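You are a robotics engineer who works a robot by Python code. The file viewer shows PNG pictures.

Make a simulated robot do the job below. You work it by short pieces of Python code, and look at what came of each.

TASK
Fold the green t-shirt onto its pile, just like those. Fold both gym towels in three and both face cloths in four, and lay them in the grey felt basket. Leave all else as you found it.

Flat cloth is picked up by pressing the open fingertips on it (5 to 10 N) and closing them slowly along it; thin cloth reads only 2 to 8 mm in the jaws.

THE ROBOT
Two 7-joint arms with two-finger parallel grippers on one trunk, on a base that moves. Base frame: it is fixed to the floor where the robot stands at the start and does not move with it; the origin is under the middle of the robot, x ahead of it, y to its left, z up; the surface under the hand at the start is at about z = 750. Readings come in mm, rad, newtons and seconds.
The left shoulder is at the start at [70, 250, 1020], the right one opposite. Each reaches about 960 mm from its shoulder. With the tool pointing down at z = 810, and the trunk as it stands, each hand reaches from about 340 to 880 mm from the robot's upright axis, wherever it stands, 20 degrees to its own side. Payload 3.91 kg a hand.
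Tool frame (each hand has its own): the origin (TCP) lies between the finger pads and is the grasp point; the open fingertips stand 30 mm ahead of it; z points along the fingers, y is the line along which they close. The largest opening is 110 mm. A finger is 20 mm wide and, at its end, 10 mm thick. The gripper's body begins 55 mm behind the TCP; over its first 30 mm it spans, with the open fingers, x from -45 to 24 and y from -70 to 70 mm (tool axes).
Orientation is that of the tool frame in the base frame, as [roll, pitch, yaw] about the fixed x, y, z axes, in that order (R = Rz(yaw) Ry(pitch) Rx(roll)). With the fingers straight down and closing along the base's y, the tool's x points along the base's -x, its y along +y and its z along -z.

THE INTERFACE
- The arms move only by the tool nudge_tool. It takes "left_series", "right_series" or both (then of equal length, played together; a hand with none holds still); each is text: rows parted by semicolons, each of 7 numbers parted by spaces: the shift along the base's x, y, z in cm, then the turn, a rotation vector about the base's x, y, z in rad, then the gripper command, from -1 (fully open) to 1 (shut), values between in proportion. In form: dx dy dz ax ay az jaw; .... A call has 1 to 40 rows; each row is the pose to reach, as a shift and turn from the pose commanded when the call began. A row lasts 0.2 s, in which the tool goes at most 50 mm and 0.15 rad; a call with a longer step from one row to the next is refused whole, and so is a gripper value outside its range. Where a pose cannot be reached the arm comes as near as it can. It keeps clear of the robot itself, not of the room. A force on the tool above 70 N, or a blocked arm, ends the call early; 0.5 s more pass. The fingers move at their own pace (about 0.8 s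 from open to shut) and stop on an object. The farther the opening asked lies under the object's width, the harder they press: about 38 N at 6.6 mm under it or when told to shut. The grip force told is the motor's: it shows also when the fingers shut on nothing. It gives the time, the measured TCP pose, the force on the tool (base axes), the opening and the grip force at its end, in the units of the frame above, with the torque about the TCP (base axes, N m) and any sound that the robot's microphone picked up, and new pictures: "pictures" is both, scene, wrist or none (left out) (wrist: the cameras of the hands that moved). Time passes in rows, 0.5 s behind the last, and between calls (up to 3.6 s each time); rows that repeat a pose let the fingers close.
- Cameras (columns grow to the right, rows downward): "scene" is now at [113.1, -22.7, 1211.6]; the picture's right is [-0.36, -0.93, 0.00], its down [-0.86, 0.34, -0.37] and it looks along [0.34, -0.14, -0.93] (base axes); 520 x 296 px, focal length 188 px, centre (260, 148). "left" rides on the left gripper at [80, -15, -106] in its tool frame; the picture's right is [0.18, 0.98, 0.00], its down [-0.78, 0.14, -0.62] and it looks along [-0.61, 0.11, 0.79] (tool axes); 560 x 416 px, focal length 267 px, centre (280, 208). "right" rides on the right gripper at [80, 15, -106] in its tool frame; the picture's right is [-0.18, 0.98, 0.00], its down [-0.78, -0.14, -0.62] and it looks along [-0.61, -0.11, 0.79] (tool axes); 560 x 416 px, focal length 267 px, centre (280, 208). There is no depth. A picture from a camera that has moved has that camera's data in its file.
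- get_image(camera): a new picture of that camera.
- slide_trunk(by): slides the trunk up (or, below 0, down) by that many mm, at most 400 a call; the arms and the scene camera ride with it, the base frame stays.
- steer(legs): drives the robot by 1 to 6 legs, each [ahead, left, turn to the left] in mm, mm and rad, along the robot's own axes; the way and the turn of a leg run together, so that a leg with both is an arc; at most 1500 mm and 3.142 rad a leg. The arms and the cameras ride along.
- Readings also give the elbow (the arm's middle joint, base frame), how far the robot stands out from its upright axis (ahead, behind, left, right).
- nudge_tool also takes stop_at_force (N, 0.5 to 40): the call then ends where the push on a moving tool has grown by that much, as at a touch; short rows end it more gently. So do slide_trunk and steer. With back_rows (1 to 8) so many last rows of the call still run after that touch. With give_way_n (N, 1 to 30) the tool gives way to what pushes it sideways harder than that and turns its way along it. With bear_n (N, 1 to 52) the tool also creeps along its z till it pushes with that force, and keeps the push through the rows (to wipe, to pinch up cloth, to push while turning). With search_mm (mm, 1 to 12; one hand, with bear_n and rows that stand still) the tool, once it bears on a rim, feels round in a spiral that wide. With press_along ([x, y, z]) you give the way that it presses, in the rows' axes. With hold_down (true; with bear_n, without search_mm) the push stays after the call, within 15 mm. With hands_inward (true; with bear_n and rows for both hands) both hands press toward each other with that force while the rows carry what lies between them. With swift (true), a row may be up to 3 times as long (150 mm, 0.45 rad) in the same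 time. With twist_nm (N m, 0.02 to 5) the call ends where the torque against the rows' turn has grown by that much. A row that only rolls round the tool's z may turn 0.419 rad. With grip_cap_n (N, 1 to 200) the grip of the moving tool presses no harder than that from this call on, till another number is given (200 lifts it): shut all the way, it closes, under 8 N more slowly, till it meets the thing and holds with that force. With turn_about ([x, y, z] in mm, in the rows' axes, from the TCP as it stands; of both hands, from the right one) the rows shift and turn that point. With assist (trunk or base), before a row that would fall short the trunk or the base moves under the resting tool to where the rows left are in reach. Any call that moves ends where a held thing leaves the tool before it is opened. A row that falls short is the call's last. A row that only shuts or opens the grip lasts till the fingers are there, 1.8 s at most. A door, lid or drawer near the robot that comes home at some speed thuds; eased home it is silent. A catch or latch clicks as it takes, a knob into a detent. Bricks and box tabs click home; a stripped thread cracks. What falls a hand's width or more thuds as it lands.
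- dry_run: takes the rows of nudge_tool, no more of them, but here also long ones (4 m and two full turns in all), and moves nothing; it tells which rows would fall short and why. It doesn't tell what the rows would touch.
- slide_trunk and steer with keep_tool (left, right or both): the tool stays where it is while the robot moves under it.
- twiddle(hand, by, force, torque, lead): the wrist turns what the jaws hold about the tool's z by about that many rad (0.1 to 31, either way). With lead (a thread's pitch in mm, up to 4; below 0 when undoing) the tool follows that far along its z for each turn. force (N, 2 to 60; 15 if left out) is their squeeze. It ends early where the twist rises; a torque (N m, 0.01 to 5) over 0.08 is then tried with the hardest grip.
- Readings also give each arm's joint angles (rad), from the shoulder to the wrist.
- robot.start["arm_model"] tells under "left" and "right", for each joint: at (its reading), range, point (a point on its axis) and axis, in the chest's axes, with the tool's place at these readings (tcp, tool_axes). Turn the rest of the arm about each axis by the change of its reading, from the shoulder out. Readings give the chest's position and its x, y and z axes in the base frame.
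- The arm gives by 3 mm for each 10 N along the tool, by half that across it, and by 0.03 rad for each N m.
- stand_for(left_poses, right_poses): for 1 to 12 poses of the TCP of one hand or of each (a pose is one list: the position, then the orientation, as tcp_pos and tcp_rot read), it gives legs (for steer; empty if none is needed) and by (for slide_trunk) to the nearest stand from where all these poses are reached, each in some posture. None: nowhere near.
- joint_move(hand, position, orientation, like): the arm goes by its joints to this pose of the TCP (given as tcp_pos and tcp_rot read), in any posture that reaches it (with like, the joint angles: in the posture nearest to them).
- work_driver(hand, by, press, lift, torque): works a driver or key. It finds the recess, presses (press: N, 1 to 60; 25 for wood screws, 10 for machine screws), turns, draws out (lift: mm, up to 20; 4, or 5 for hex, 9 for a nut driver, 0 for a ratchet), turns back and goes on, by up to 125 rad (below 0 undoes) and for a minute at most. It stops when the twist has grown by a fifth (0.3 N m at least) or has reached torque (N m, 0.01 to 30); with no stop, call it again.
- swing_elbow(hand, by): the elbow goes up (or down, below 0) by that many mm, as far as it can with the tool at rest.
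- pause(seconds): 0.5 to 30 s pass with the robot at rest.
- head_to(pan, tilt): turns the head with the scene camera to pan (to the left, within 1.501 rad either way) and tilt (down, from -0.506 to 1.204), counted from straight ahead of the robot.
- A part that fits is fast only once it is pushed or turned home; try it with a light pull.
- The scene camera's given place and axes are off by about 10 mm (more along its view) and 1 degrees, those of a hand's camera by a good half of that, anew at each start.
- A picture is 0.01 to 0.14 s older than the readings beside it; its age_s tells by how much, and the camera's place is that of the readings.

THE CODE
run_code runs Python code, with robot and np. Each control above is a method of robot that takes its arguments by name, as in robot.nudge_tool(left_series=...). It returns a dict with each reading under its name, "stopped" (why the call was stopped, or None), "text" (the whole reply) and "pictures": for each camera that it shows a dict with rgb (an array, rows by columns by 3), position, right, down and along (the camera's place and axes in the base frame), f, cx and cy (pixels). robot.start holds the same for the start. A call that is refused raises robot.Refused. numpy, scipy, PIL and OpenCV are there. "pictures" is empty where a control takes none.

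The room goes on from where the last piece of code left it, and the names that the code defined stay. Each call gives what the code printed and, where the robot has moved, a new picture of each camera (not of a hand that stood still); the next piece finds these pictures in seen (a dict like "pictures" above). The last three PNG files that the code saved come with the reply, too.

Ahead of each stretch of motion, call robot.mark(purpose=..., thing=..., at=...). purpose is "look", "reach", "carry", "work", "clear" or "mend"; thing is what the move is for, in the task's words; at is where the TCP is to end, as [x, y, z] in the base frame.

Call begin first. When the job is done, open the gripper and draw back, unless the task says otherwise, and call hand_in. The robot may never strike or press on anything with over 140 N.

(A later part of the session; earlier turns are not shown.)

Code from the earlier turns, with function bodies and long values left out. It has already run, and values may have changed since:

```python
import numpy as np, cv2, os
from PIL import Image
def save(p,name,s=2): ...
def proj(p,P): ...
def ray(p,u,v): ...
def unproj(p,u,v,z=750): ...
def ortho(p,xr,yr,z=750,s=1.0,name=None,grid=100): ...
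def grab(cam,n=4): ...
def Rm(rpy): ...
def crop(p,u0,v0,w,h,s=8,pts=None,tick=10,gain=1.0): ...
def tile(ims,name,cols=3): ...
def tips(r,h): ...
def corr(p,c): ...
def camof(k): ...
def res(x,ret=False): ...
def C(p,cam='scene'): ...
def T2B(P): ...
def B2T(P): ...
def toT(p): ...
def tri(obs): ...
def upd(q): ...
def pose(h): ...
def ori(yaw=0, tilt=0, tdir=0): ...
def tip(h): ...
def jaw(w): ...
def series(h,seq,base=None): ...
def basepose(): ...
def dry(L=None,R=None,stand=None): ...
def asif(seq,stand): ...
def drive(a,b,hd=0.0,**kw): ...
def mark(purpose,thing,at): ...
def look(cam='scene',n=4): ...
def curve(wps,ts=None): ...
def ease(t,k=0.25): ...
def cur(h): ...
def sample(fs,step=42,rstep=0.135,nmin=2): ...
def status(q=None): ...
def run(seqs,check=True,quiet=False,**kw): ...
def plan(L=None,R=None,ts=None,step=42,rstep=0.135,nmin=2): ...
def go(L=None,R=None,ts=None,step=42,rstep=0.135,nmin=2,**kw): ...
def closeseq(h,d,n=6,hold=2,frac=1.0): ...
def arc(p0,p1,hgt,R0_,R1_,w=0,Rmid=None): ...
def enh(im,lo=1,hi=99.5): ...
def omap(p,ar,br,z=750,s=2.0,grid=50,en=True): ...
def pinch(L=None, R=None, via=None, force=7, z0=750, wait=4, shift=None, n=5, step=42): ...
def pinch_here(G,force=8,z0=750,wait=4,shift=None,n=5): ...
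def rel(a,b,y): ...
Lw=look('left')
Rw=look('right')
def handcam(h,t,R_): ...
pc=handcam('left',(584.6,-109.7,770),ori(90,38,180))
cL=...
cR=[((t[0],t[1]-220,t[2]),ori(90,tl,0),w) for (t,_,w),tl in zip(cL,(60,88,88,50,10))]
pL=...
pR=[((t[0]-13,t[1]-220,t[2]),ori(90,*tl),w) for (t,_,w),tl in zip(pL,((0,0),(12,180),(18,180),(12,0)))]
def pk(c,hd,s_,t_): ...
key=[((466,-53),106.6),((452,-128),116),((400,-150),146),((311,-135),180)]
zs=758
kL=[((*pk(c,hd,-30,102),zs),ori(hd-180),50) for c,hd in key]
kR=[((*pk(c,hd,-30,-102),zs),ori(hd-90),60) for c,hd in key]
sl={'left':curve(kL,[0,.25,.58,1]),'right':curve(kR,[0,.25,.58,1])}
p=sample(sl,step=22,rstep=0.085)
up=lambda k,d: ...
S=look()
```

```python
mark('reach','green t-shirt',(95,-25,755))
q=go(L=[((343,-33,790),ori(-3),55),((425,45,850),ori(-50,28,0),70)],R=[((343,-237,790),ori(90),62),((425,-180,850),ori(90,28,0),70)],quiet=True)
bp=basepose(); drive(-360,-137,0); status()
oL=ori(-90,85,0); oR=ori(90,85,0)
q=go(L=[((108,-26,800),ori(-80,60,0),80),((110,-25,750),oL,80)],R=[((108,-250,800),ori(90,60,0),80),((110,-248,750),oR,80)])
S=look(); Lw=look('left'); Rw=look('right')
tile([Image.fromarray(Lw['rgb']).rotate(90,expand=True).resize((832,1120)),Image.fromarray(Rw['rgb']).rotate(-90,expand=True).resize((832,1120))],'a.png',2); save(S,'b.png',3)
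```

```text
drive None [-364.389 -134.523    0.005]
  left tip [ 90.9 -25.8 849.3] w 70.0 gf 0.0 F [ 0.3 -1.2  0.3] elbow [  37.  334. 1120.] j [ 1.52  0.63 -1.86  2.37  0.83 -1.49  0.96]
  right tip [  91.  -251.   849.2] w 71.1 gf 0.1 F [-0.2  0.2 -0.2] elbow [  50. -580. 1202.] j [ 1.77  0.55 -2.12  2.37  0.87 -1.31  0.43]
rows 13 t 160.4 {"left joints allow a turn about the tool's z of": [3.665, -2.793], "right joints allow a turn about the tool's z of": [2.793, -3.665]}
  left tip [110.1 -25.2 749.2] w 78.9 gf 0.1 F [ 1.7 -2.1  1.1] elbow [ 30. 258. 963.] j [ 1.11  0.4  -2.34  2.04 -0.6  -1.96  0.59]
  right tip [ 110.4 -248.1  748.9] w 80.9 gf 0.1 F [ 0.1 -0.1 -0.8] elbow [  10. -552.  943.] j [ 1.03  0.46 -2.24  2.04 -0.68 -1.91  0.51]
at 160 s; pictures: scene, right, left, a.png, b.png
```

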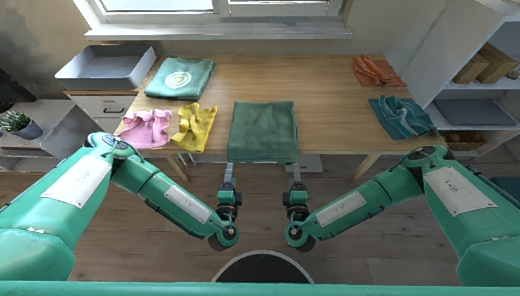

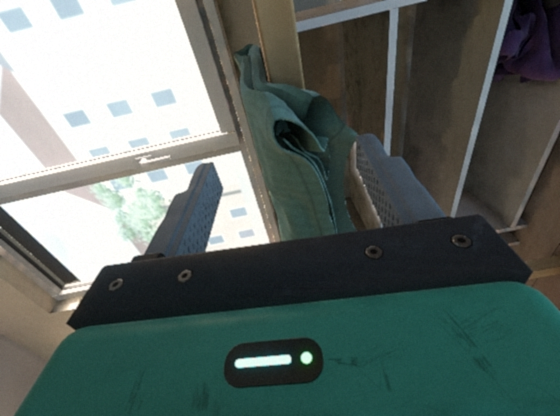

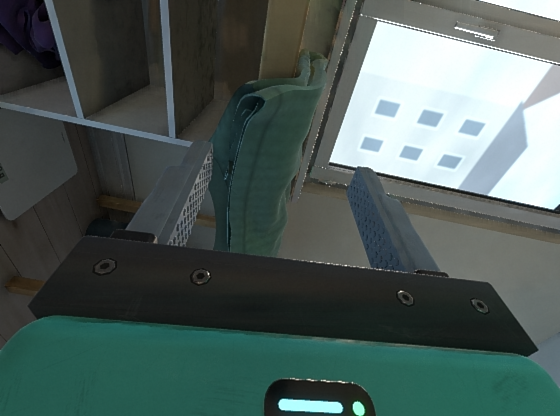

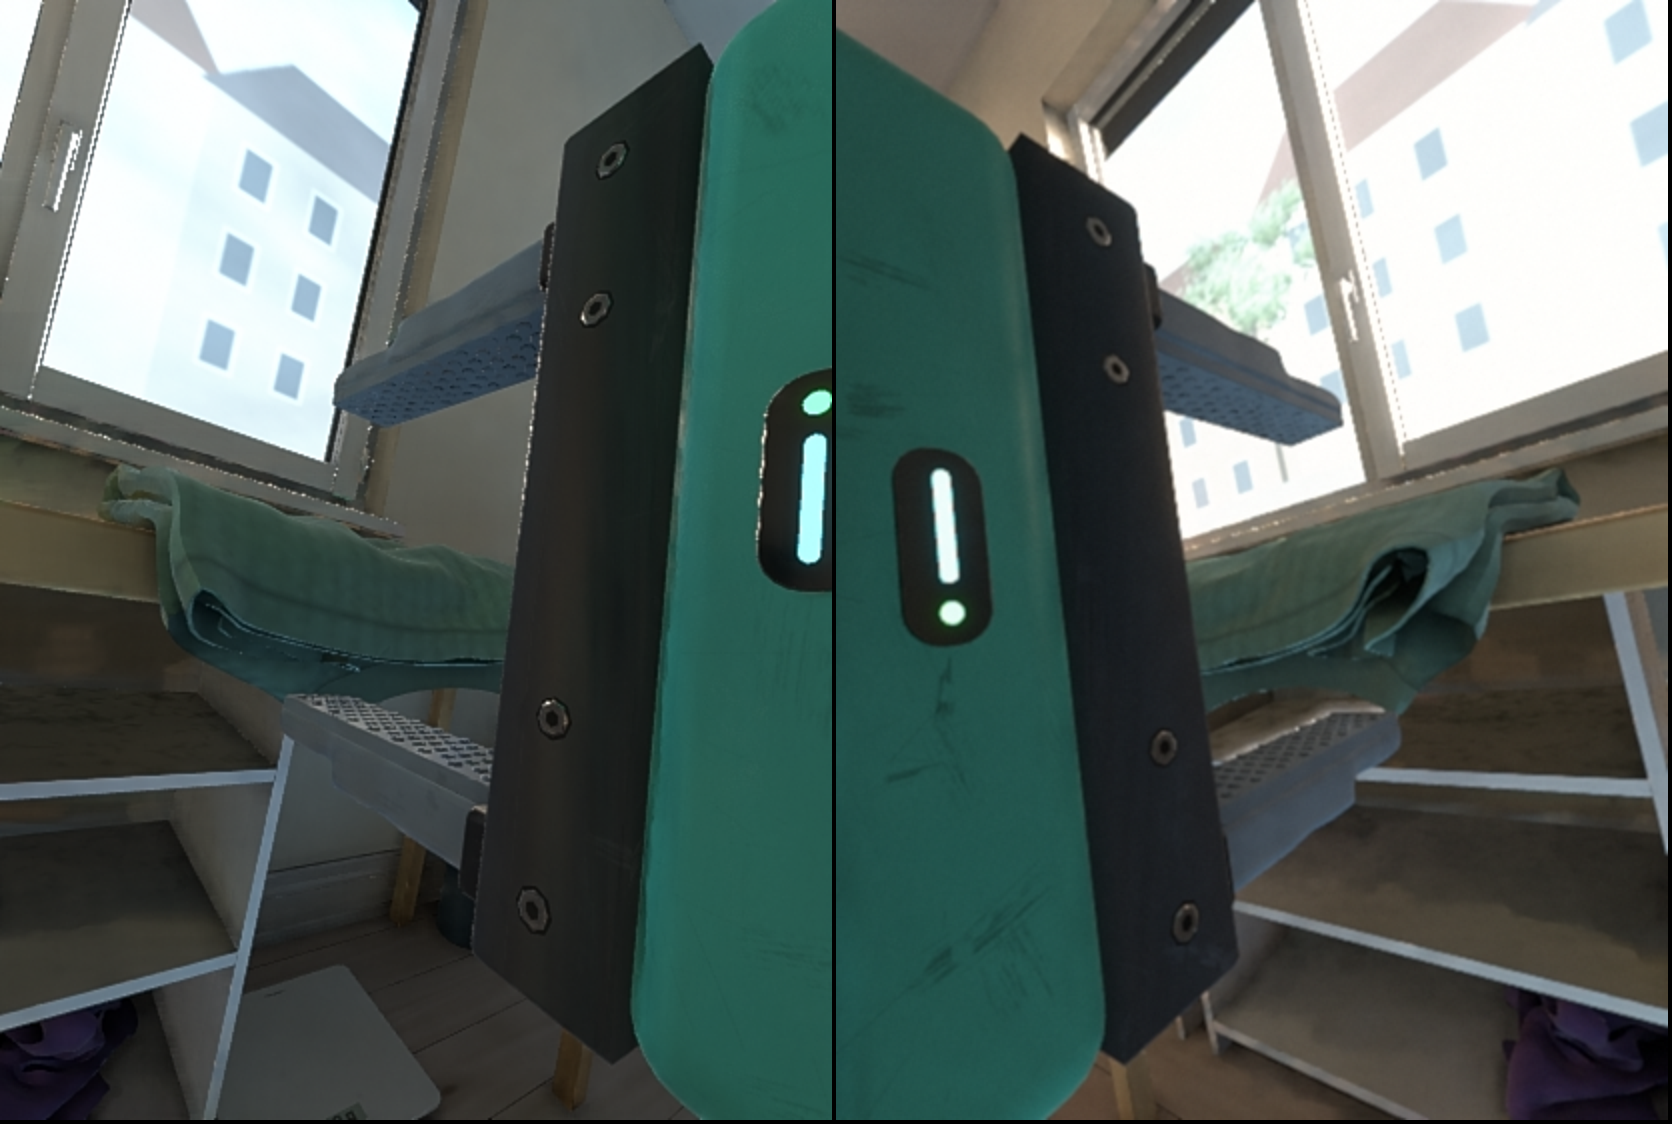

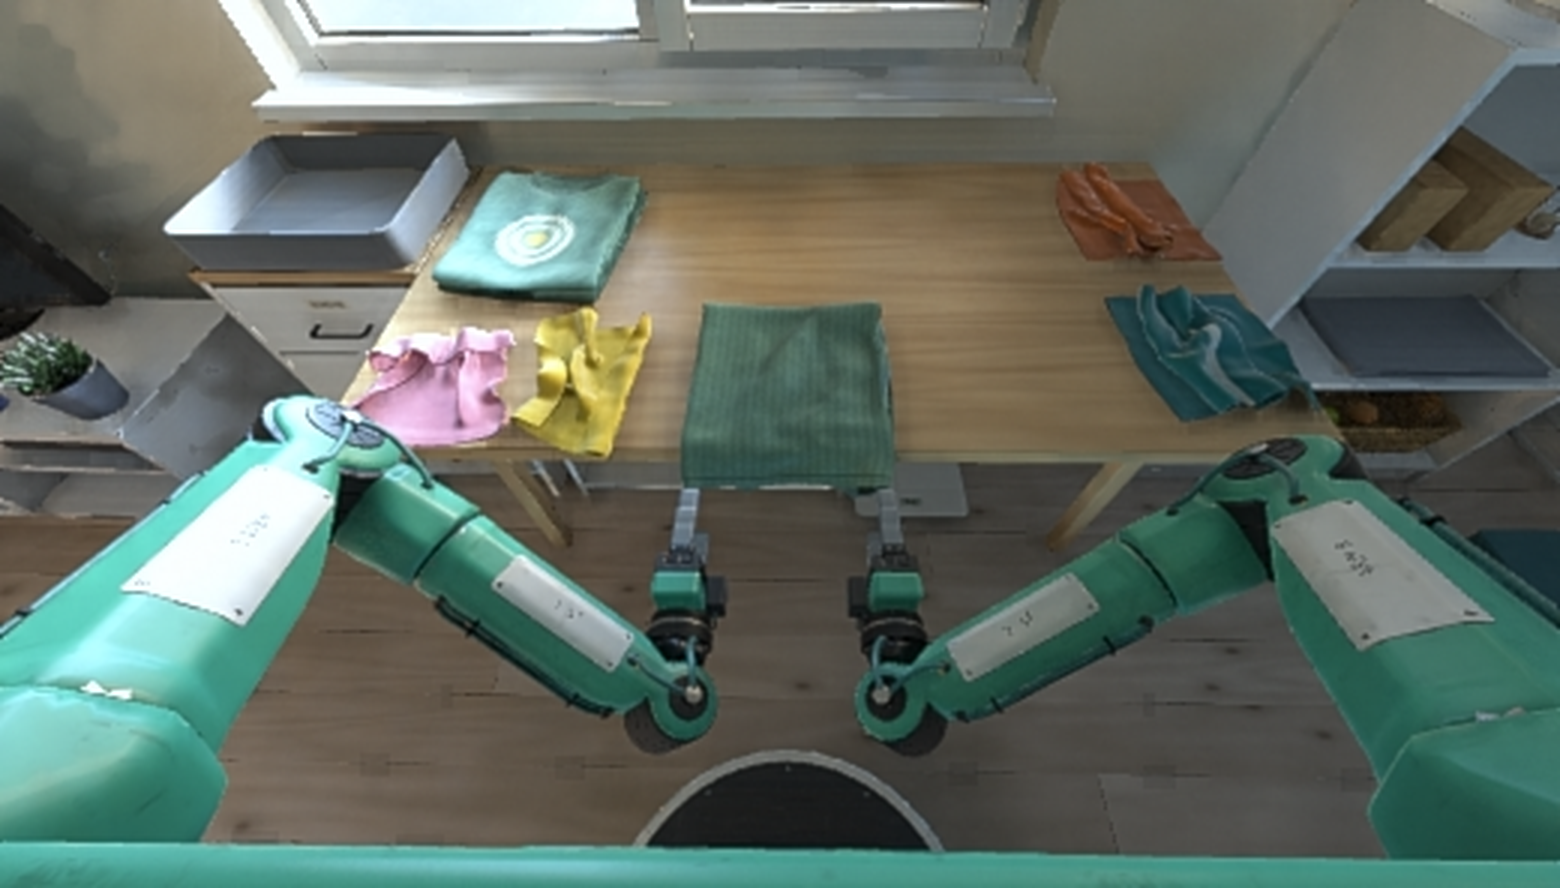

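```python
mark('reach','green t-shirt',(163,-28,758))
def cl(b,o):
    f=curve([((110,b,749),o,80),((135,b,739),o,104),((188,b,738),o,104)],[0,.4,1]); s=[f(ease(i/6)) for i in range(1,7)]
    return s+[((191,b,741),o,86),((193,b,746),o,66),((194,b,750),o,46),((194,b,754),o,28),((194,b,756),o,0),((194,b,756),o,0),((194,b,756),o,0),((194,b,756),o,0)]
q=run({'left':cl(-28,oL),'right':cl(-243,oR)},grip_cap_n=25)
S=look(); Lw=look('left'); Rw=look('right')
tile([Image.fromarray(Lw['rgb']).rotate(90,expand=True).resize((624,840)),Image.fromarray(Rw['rgb']).rotate(-90,expand=True).resize((624,840))],'a.png',2)
```

```text
rows 14 t 164.4 {'left_mean force': [2.04, -1.25, 0.57], 'right_mean force': [0.12, 0.19, -0.87], "left joints allow a turn about the tool's z of": [3.84, -3.665], "right joints allow a turn about the tool's z of": [3.665, -3.84]}
  left tip [195.6 -28.  756.1] w 25.5 gf 0.0 F [ 1.5 -1.8  0.8] elbow [ -6. 303. 944.] j [ 1.    0.54 -2.01  1.92 -0.67 -1.63  0.44]
  right tip [ 193.8 -243.1  756.8] w 21.8 gf 0.1 F [-0.1  0.3 -0.7] elbow [  -2. -573.  945.] j [ 1.    0.53 -2.02  1.92 -0.66 -1.65  0.44]
at 165 s; pictures: scene, right, left, a.png
```

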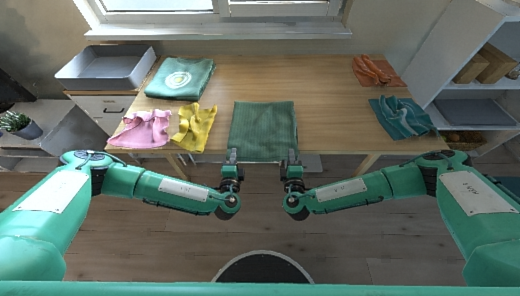

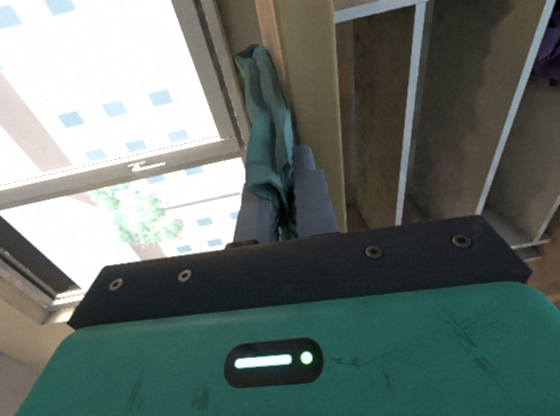

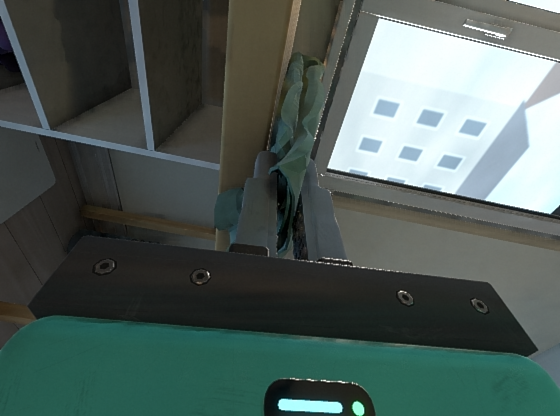

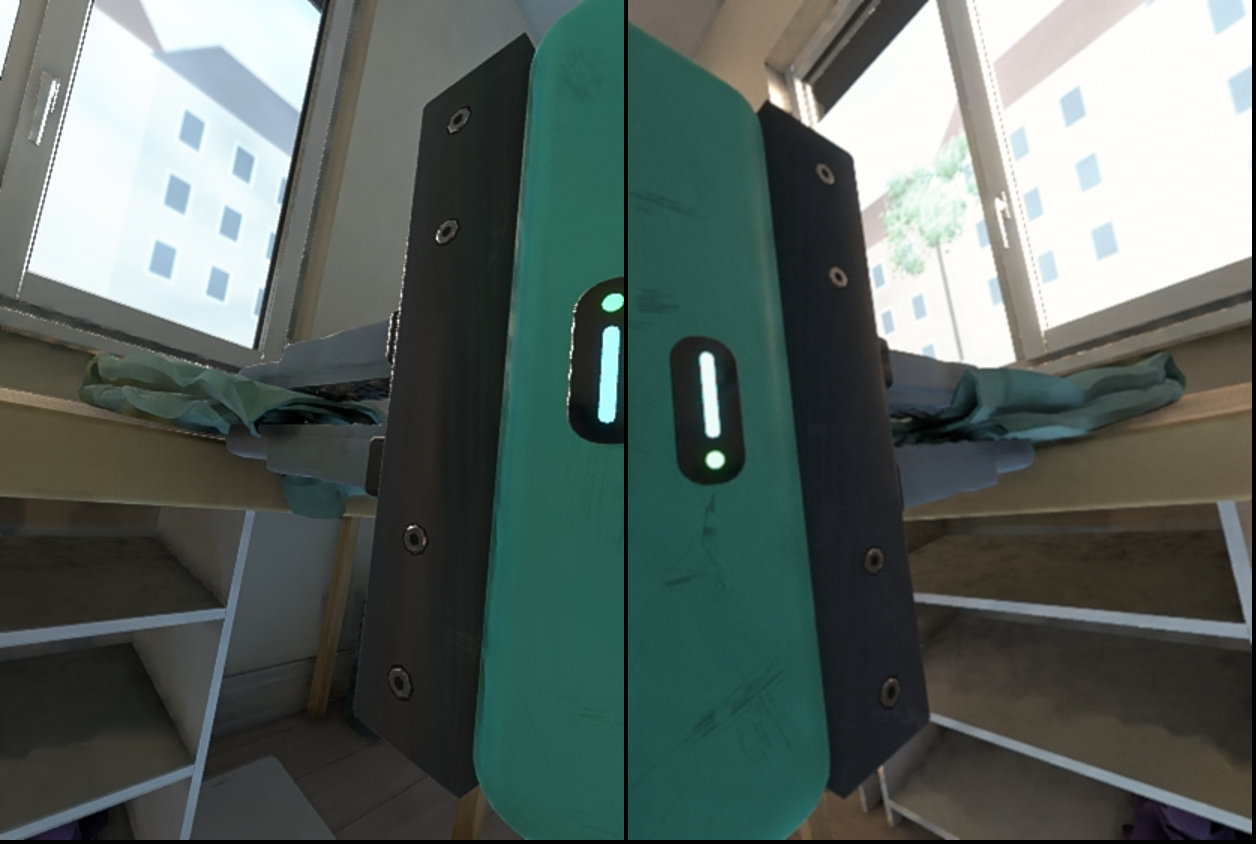

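```python
S=look(n=8)
a=np.asarray(S['rgb']).astype(float); G=dict(S); G['rgb']=(255*(a/255)**0.6).astype(np.uint8)
omap(G,(-500,1200),(-1300,1600),z=0,s=0.55,grid=100,en=False).save('a.png')
crop(G,0,90,270,130,6,tick=10).save('b.png')
print(unproj(S,570/3,545/3,0),unproj(S,1052/3,548/3,0))
```

```text
[426.24  435.858   0.   ] [ 424.447 -819.452    0.   ]
at 165 s; pictures: a.png, b.png
```

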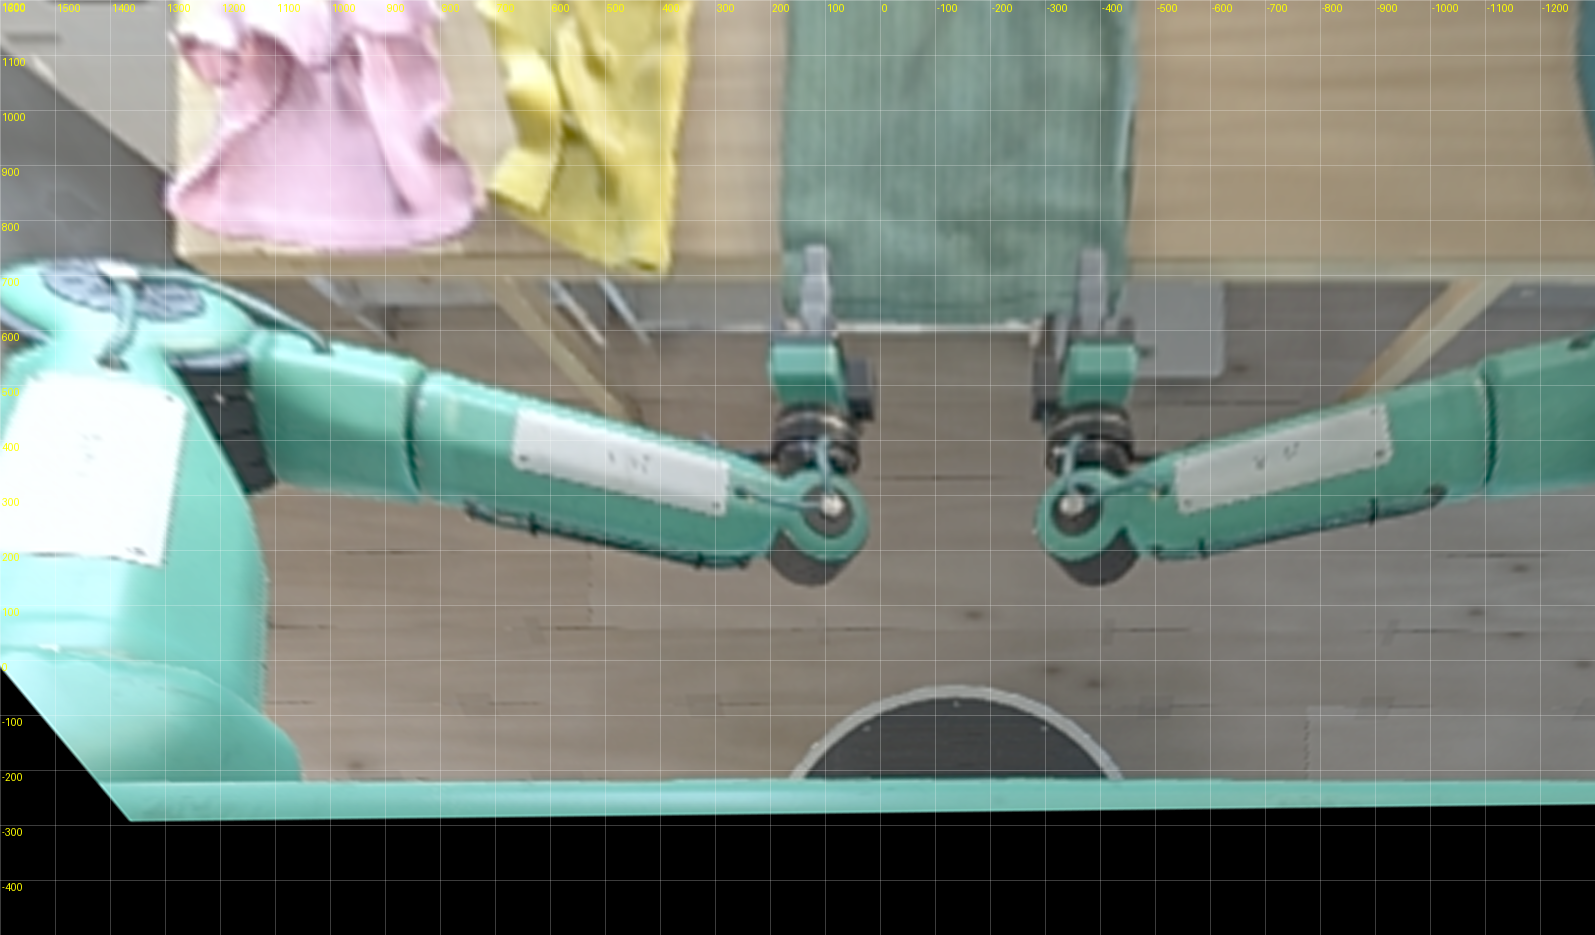

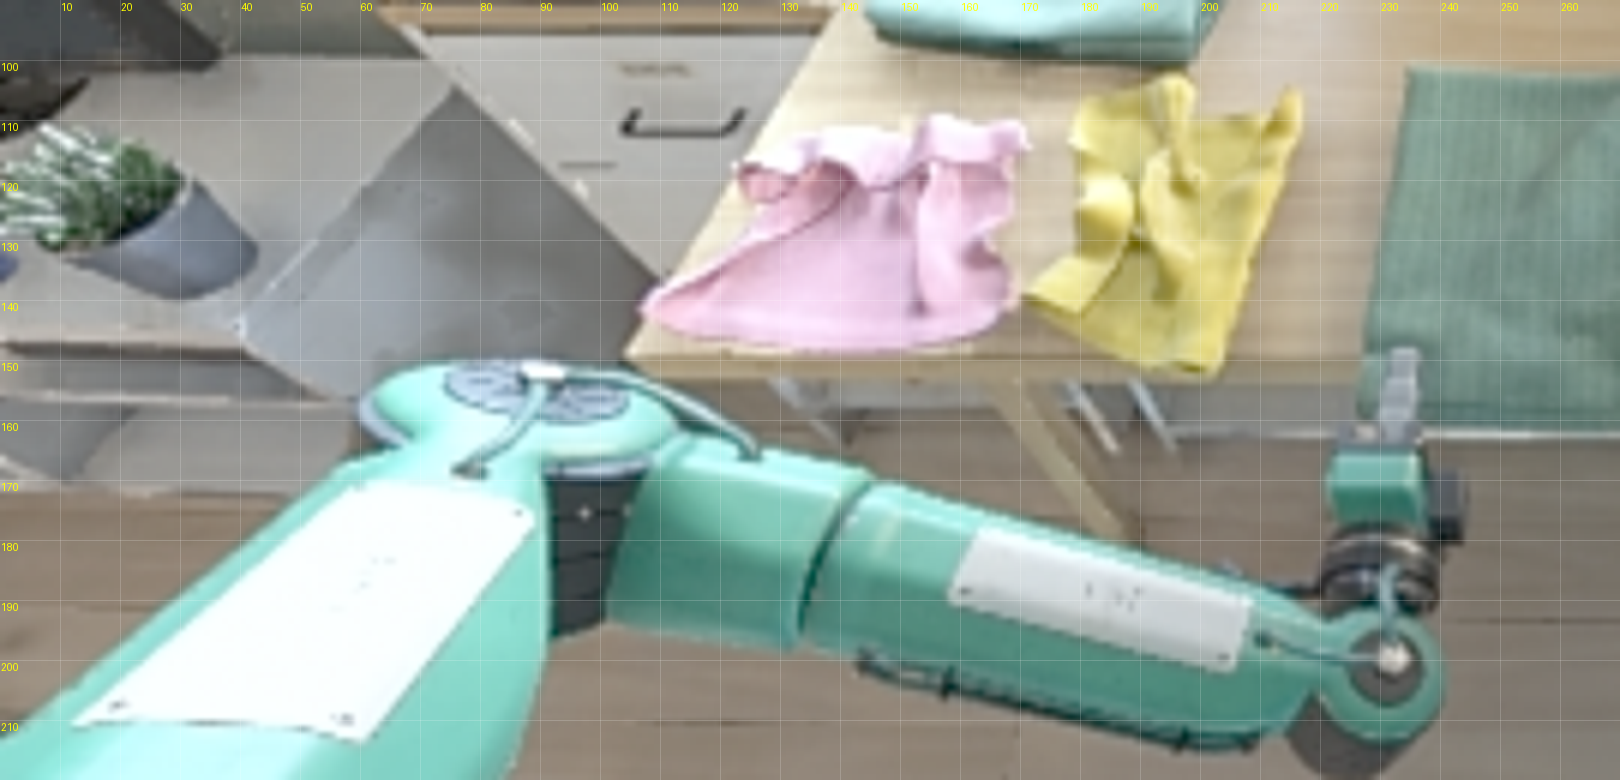

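```python
mark('carry','green t-shirt',(165,-28,1120))
def both(pts,bL,bR): return dict(L=[((a,bL,z),ori(-90,t,0),0) for a,z,t in pts],R=[((a,bR,z),ori(90,t,0),0) for a,z,t in pts])
q=go(**both([(196,800,78),(200,900,55),(190,1010,30),(165,1095,14)],-28,-243),step=36,rstep=0.11)
S=look(); save(S,'b.png',3)
```

```text
rows 17 t 169.7 {"left joints allow a turn about the tool's z of": [2.793, -3.142], "right joints allow a turn about the tool's z of": [3.142, -2.793]}
  left tip [ 164.1  -28.4 1094.8] w 8.2 gf 20.9 F [ 0.8 -1.  -0.8] elbow [  35.  323. 1219.] j [ 1.78  0.6  -1.35  1.97  1.62 -1.76 -0.2 ]
  right tip [ 165.6 -242.4 1094.6] w 9.2 gf 22.9 F [ 0.2  0.2 -0.8] elbow [  36. -596. 1220.] j [ 1.79  0.6  -1.36  1.97  1.62 -1.76 -0.2 ]
at 170 s; pictures: scene, right, left, b.png
```

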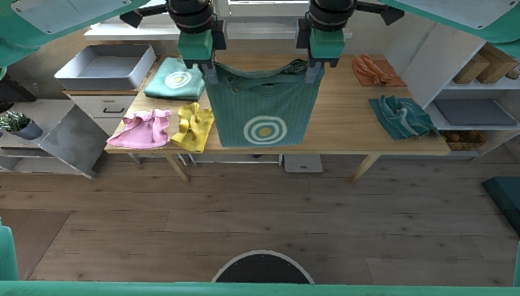

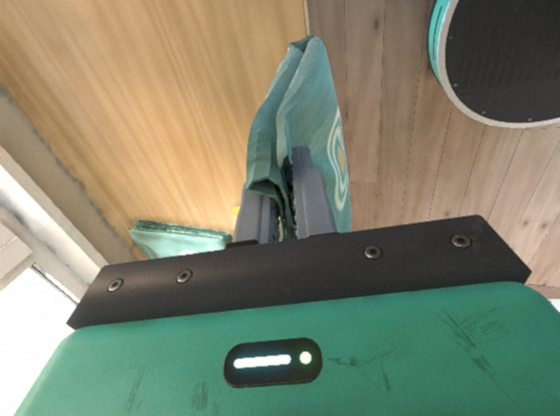

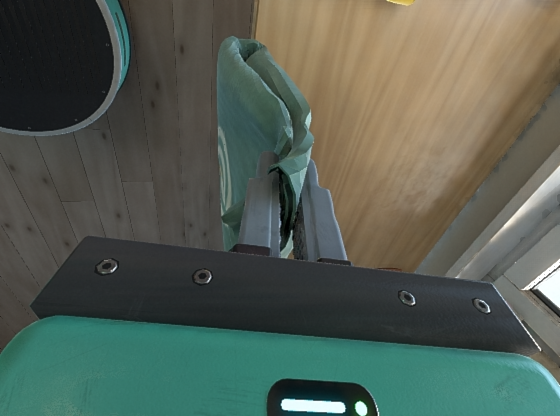

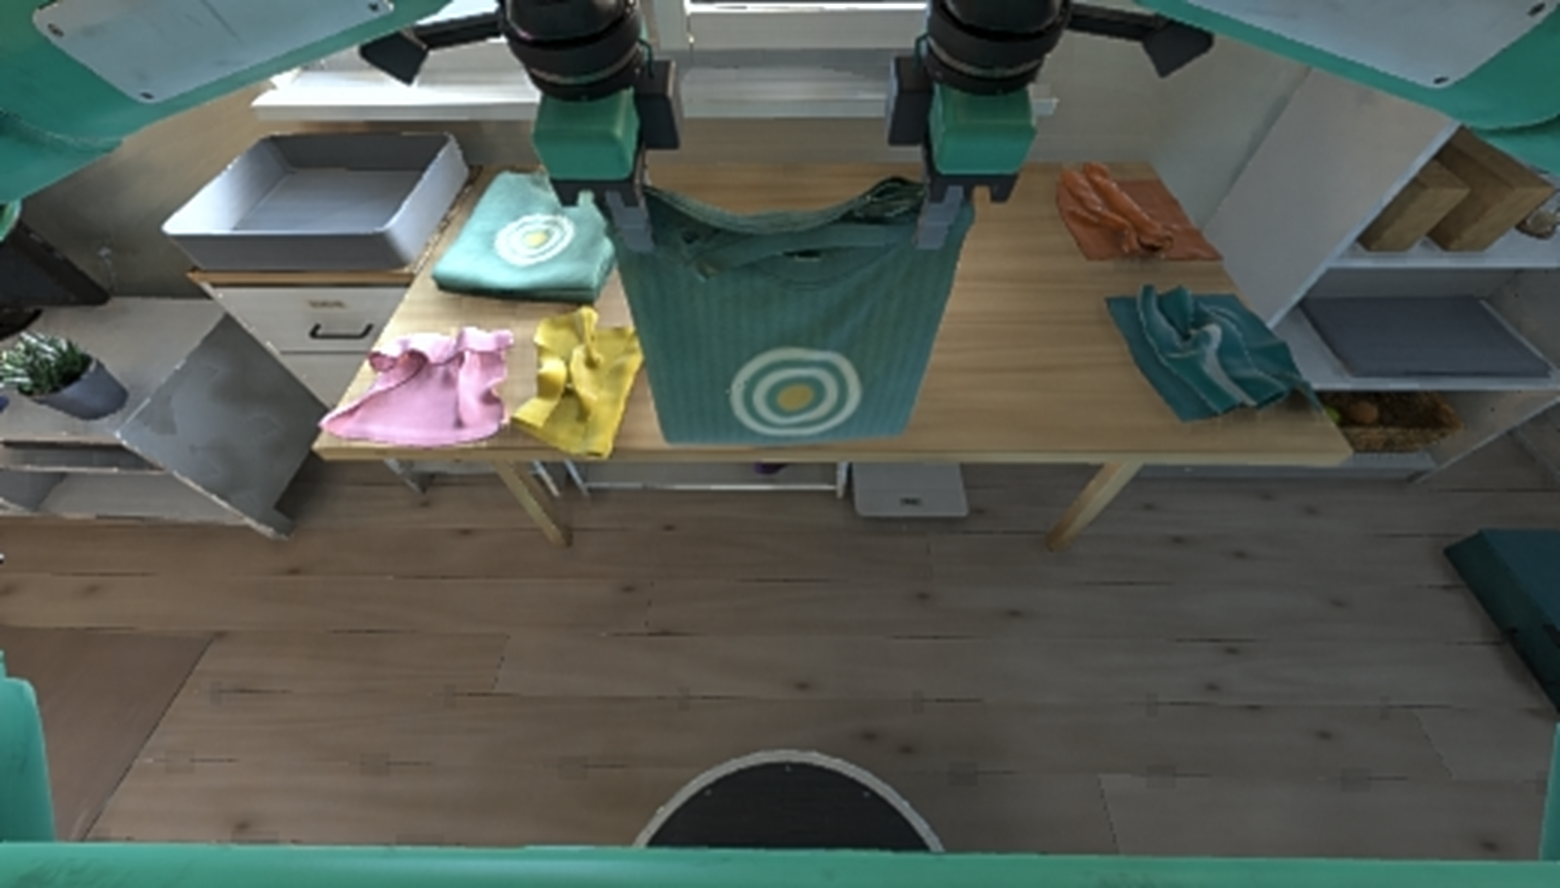

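```python
Lw=look('left'); Rw=look('right')
print(tri([(S,(666/3,443/3)),(Lw,(230,38))]),tri([(S,(906/3,437/3)),(Rw,(311,36))]))
mark('carry','green t-shirt',(560,405,1120))
drive(30,331,-0.058); status()
S=look(); Lw=look('left'); Rw=look('right'); save(S,'b.png',3)
tile([omap(Lw,(430,930),(100,550),z=777,s=1.6),omap(Rw,(430,930),(100,550),z=777,s=1.6)],'a.png',2)
```

```text
(array([156.355,  -1.275, 834.134]), [[0.4, -0.3], [-0.7, -1.5]]) (array([ 189.519, -274.432,  805.142]), [[-1.4, -0.9], [2.0, -4.7]])
drive None [ 25.542 333.062  -0.04 ]
  left tip [ 560.   422.6 1094.2] w 8.2 gf 21.4 F [ 0.1 -0.8 -0.6] elbow [ 444.  779. 1219.] j [ 1.78  0.6  -1.35  1.98  1.62 -1.76 -0.2 ]
  right tip [ 554.2  207.8 1094.4] w 9.2 gf 22.4 F [-0.1  0.8 -0.8] elbow [ 412. -140. 1220.] j [ 1.79  0.6  -1.36  1.97  1.62 -1.76 -0.2 ]
at 175 s; pictures: scene, right, left, b.png, a.png
```

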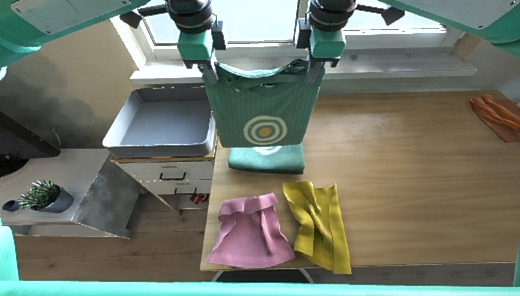

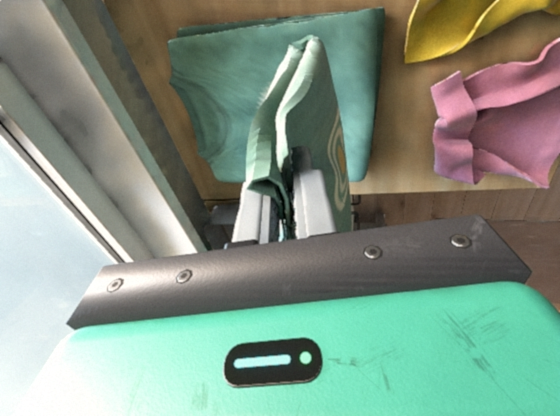

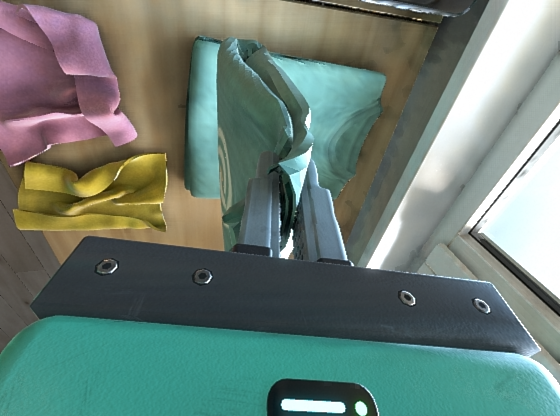

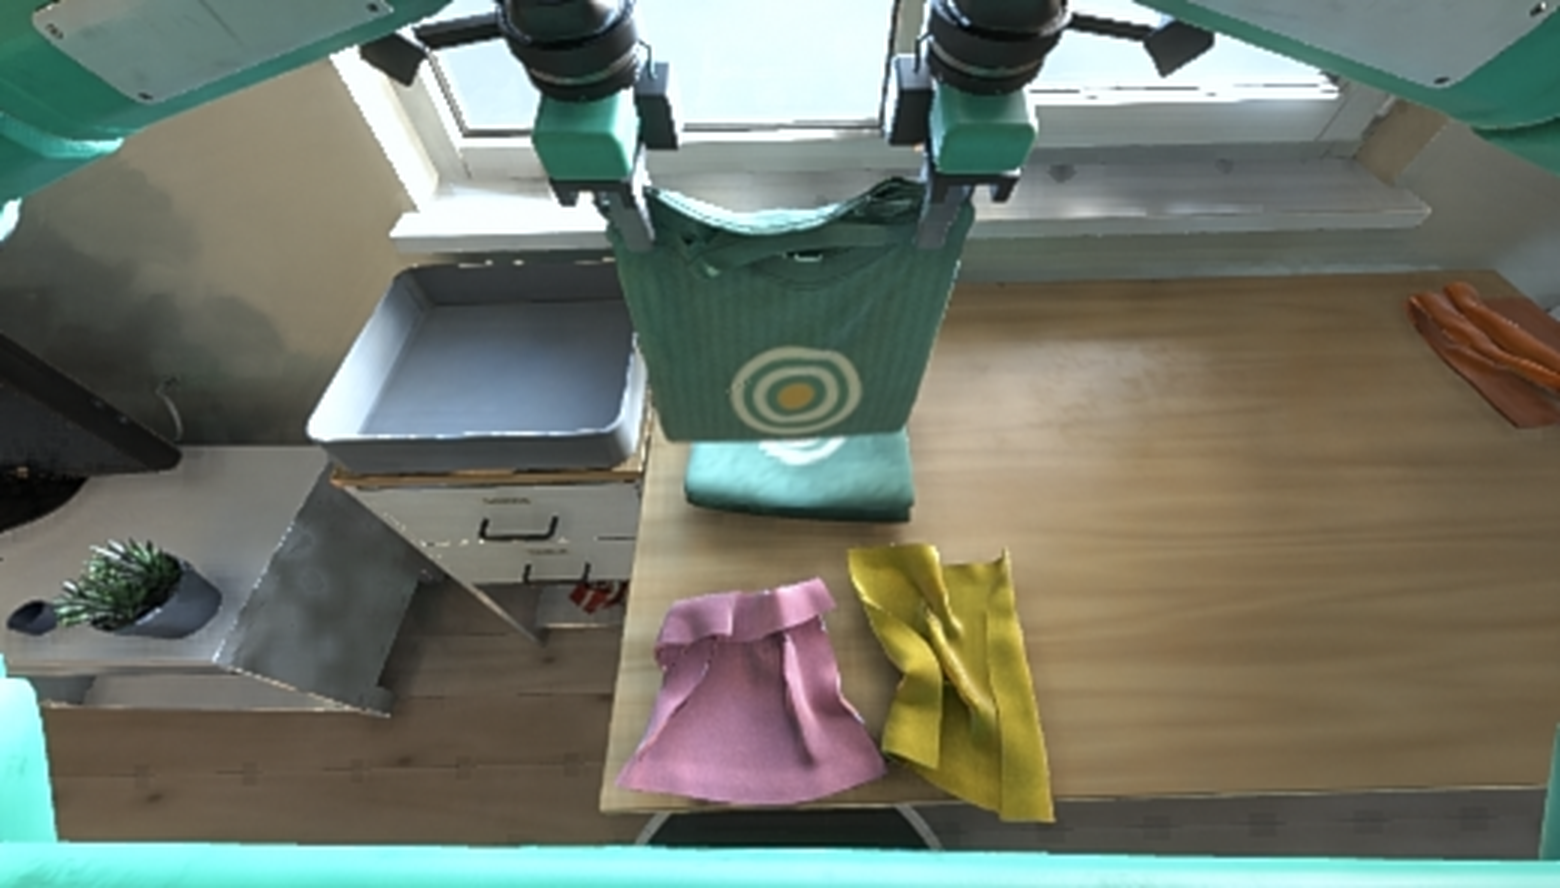

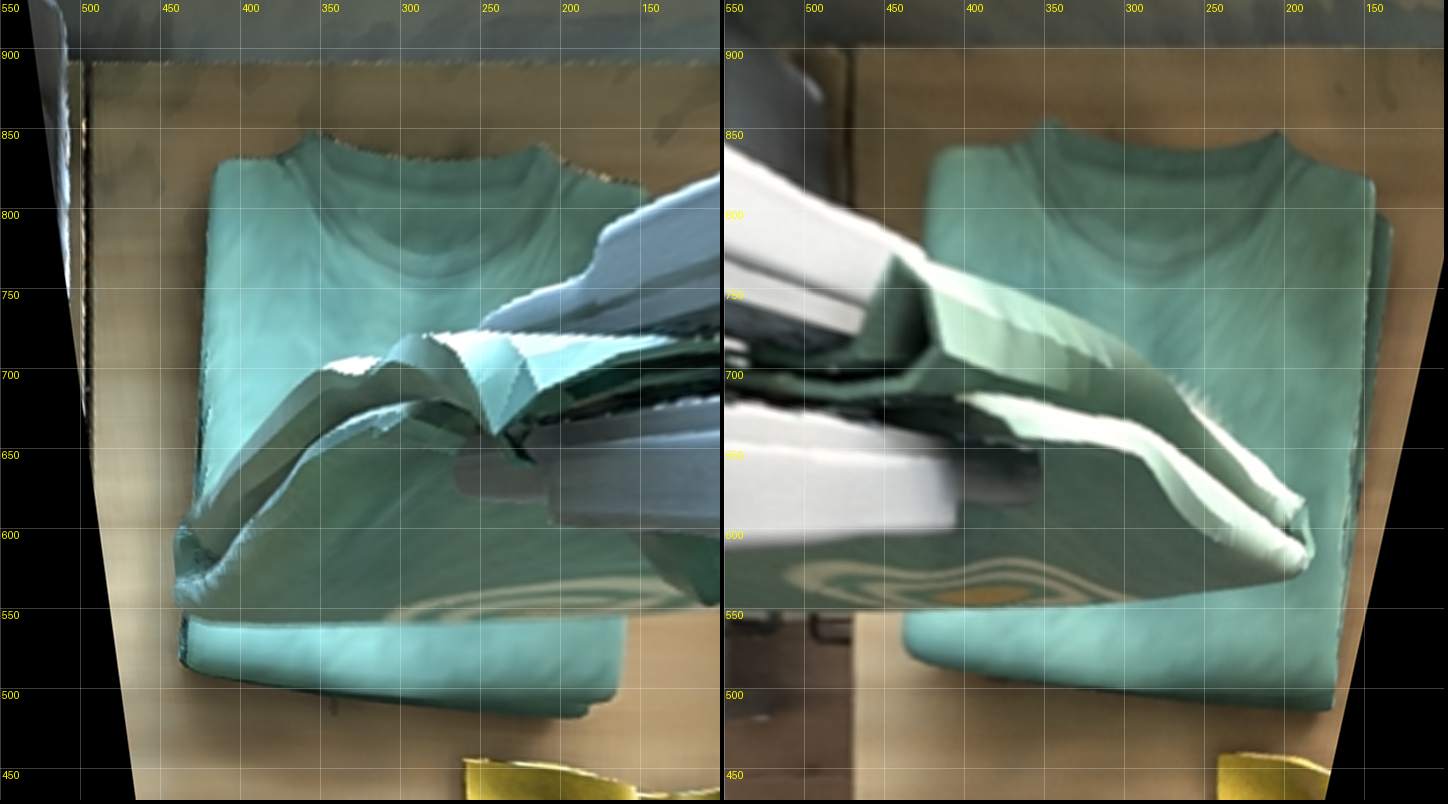

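```python
HD=-3.3
def onpile(a,z,t,w=0,half=110.5):
    bc=302-(a-500)*0.052+0.5; n=np.array([-np.sin(np.radians(HD)),np.cos(np.radians(HD))])
    return ((a+half*n[0],bc+half*n[1],z),ori(-90+HD,t,HD),w),((a-half*n[0],bc-half*n[1],z),ori(90+HD,t,HD),w)
def pile_plan(pts,**kw):
    w=[onpile(*p_) for p_ in pts]; return plan([x_[0] for x_ in w],[x_[1] for x_ in w],**kw)
mark('carry','green t-shirt',(775,397,825))
p=pile_plan([(510,1078,10),(498,1056,6),(535,1028,0),(630,963,-7),(720,878,-11),(772,800,-12)],step=27)
q=run(p)
S=look(); Lw=look('left'); Rw=look('right'); omap(S,(430,930),(50,550),z=785,s=2).save('a.png')
```

```text
rows 28 t 181.3 {"left joints allow a turn about the tool's z of": [1.92, -4.014], "right joints allow a turn about the tool's z of": [4.014, -1.92]}
  left tip [777.1 397.9 803.8] w 9.2 gf 24.8 F [-2.8  0.2  8.7] elbow [ 498.  569. 1073.] j [ 1.38  0.06 -1.51  0.56  1.53 -1.63 -1.09]
  right tip [763.8 178.1 805.2] w 9.9 gf 25.3 F [-2.9  0.7  9.7] elbow [ 476.   20. 1072.] j [ 1.38  0.17 -1.51  0.69  1.55 -1.63 -1.03]
at 182 s; pictures: scene, right, left, a.png
```

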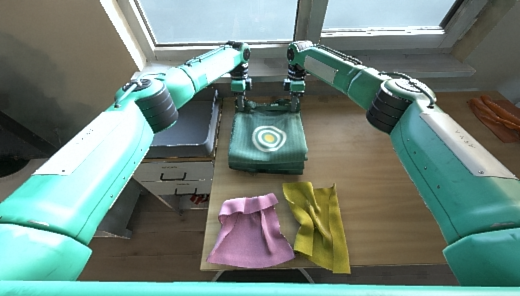

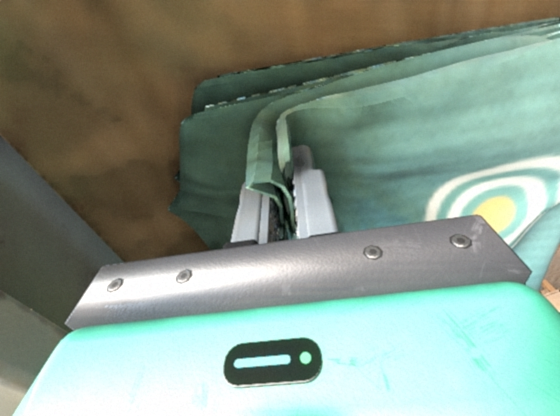

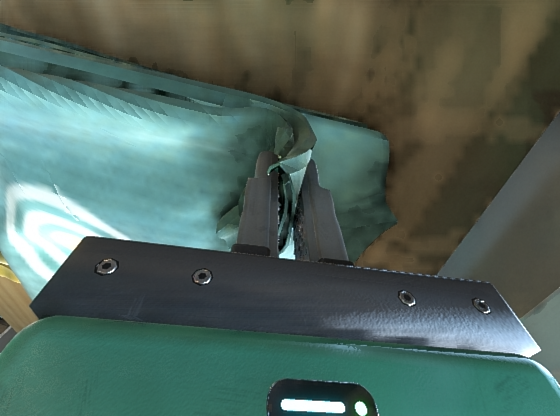

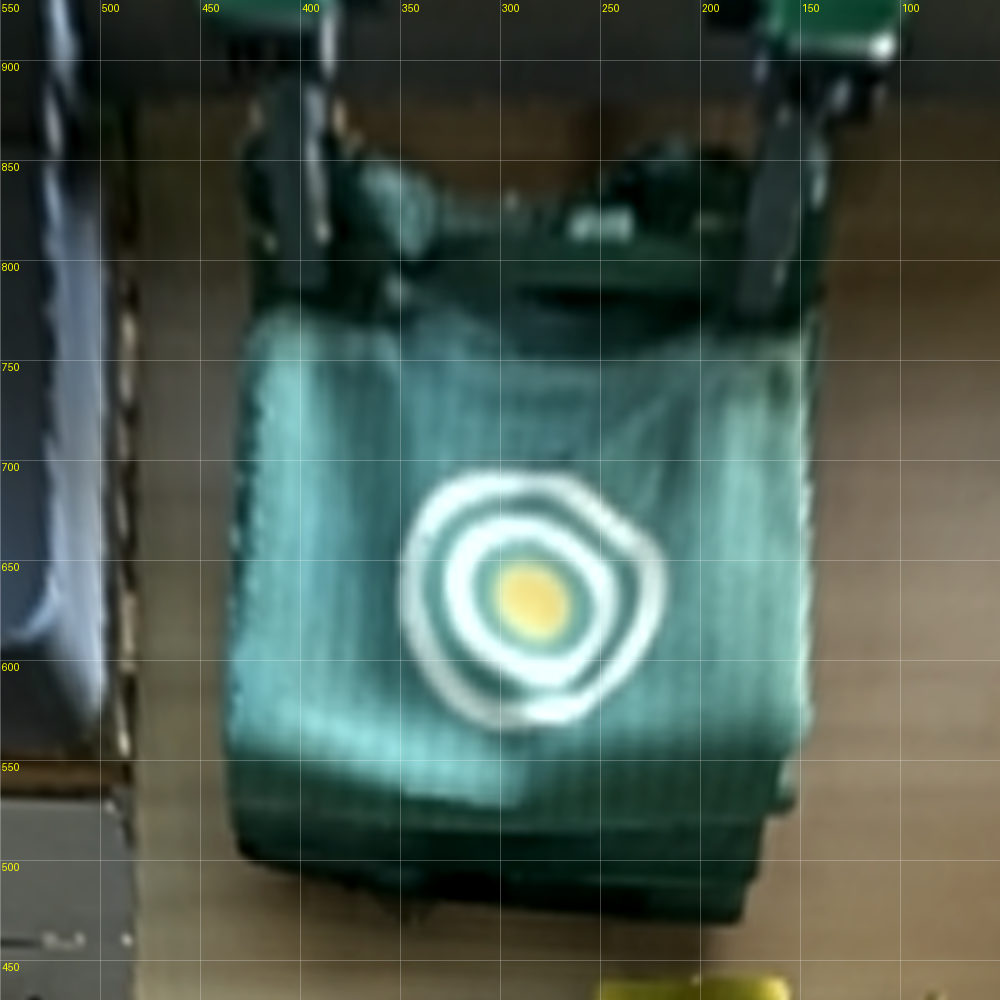

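```python
crop(S,215,80,110,105,9).save('a.png'); save(Lw,'b.png',2); save(Rw,'c.png',2)
```

```text
at 182 s; pictures: a.png, b.png, c.png
```

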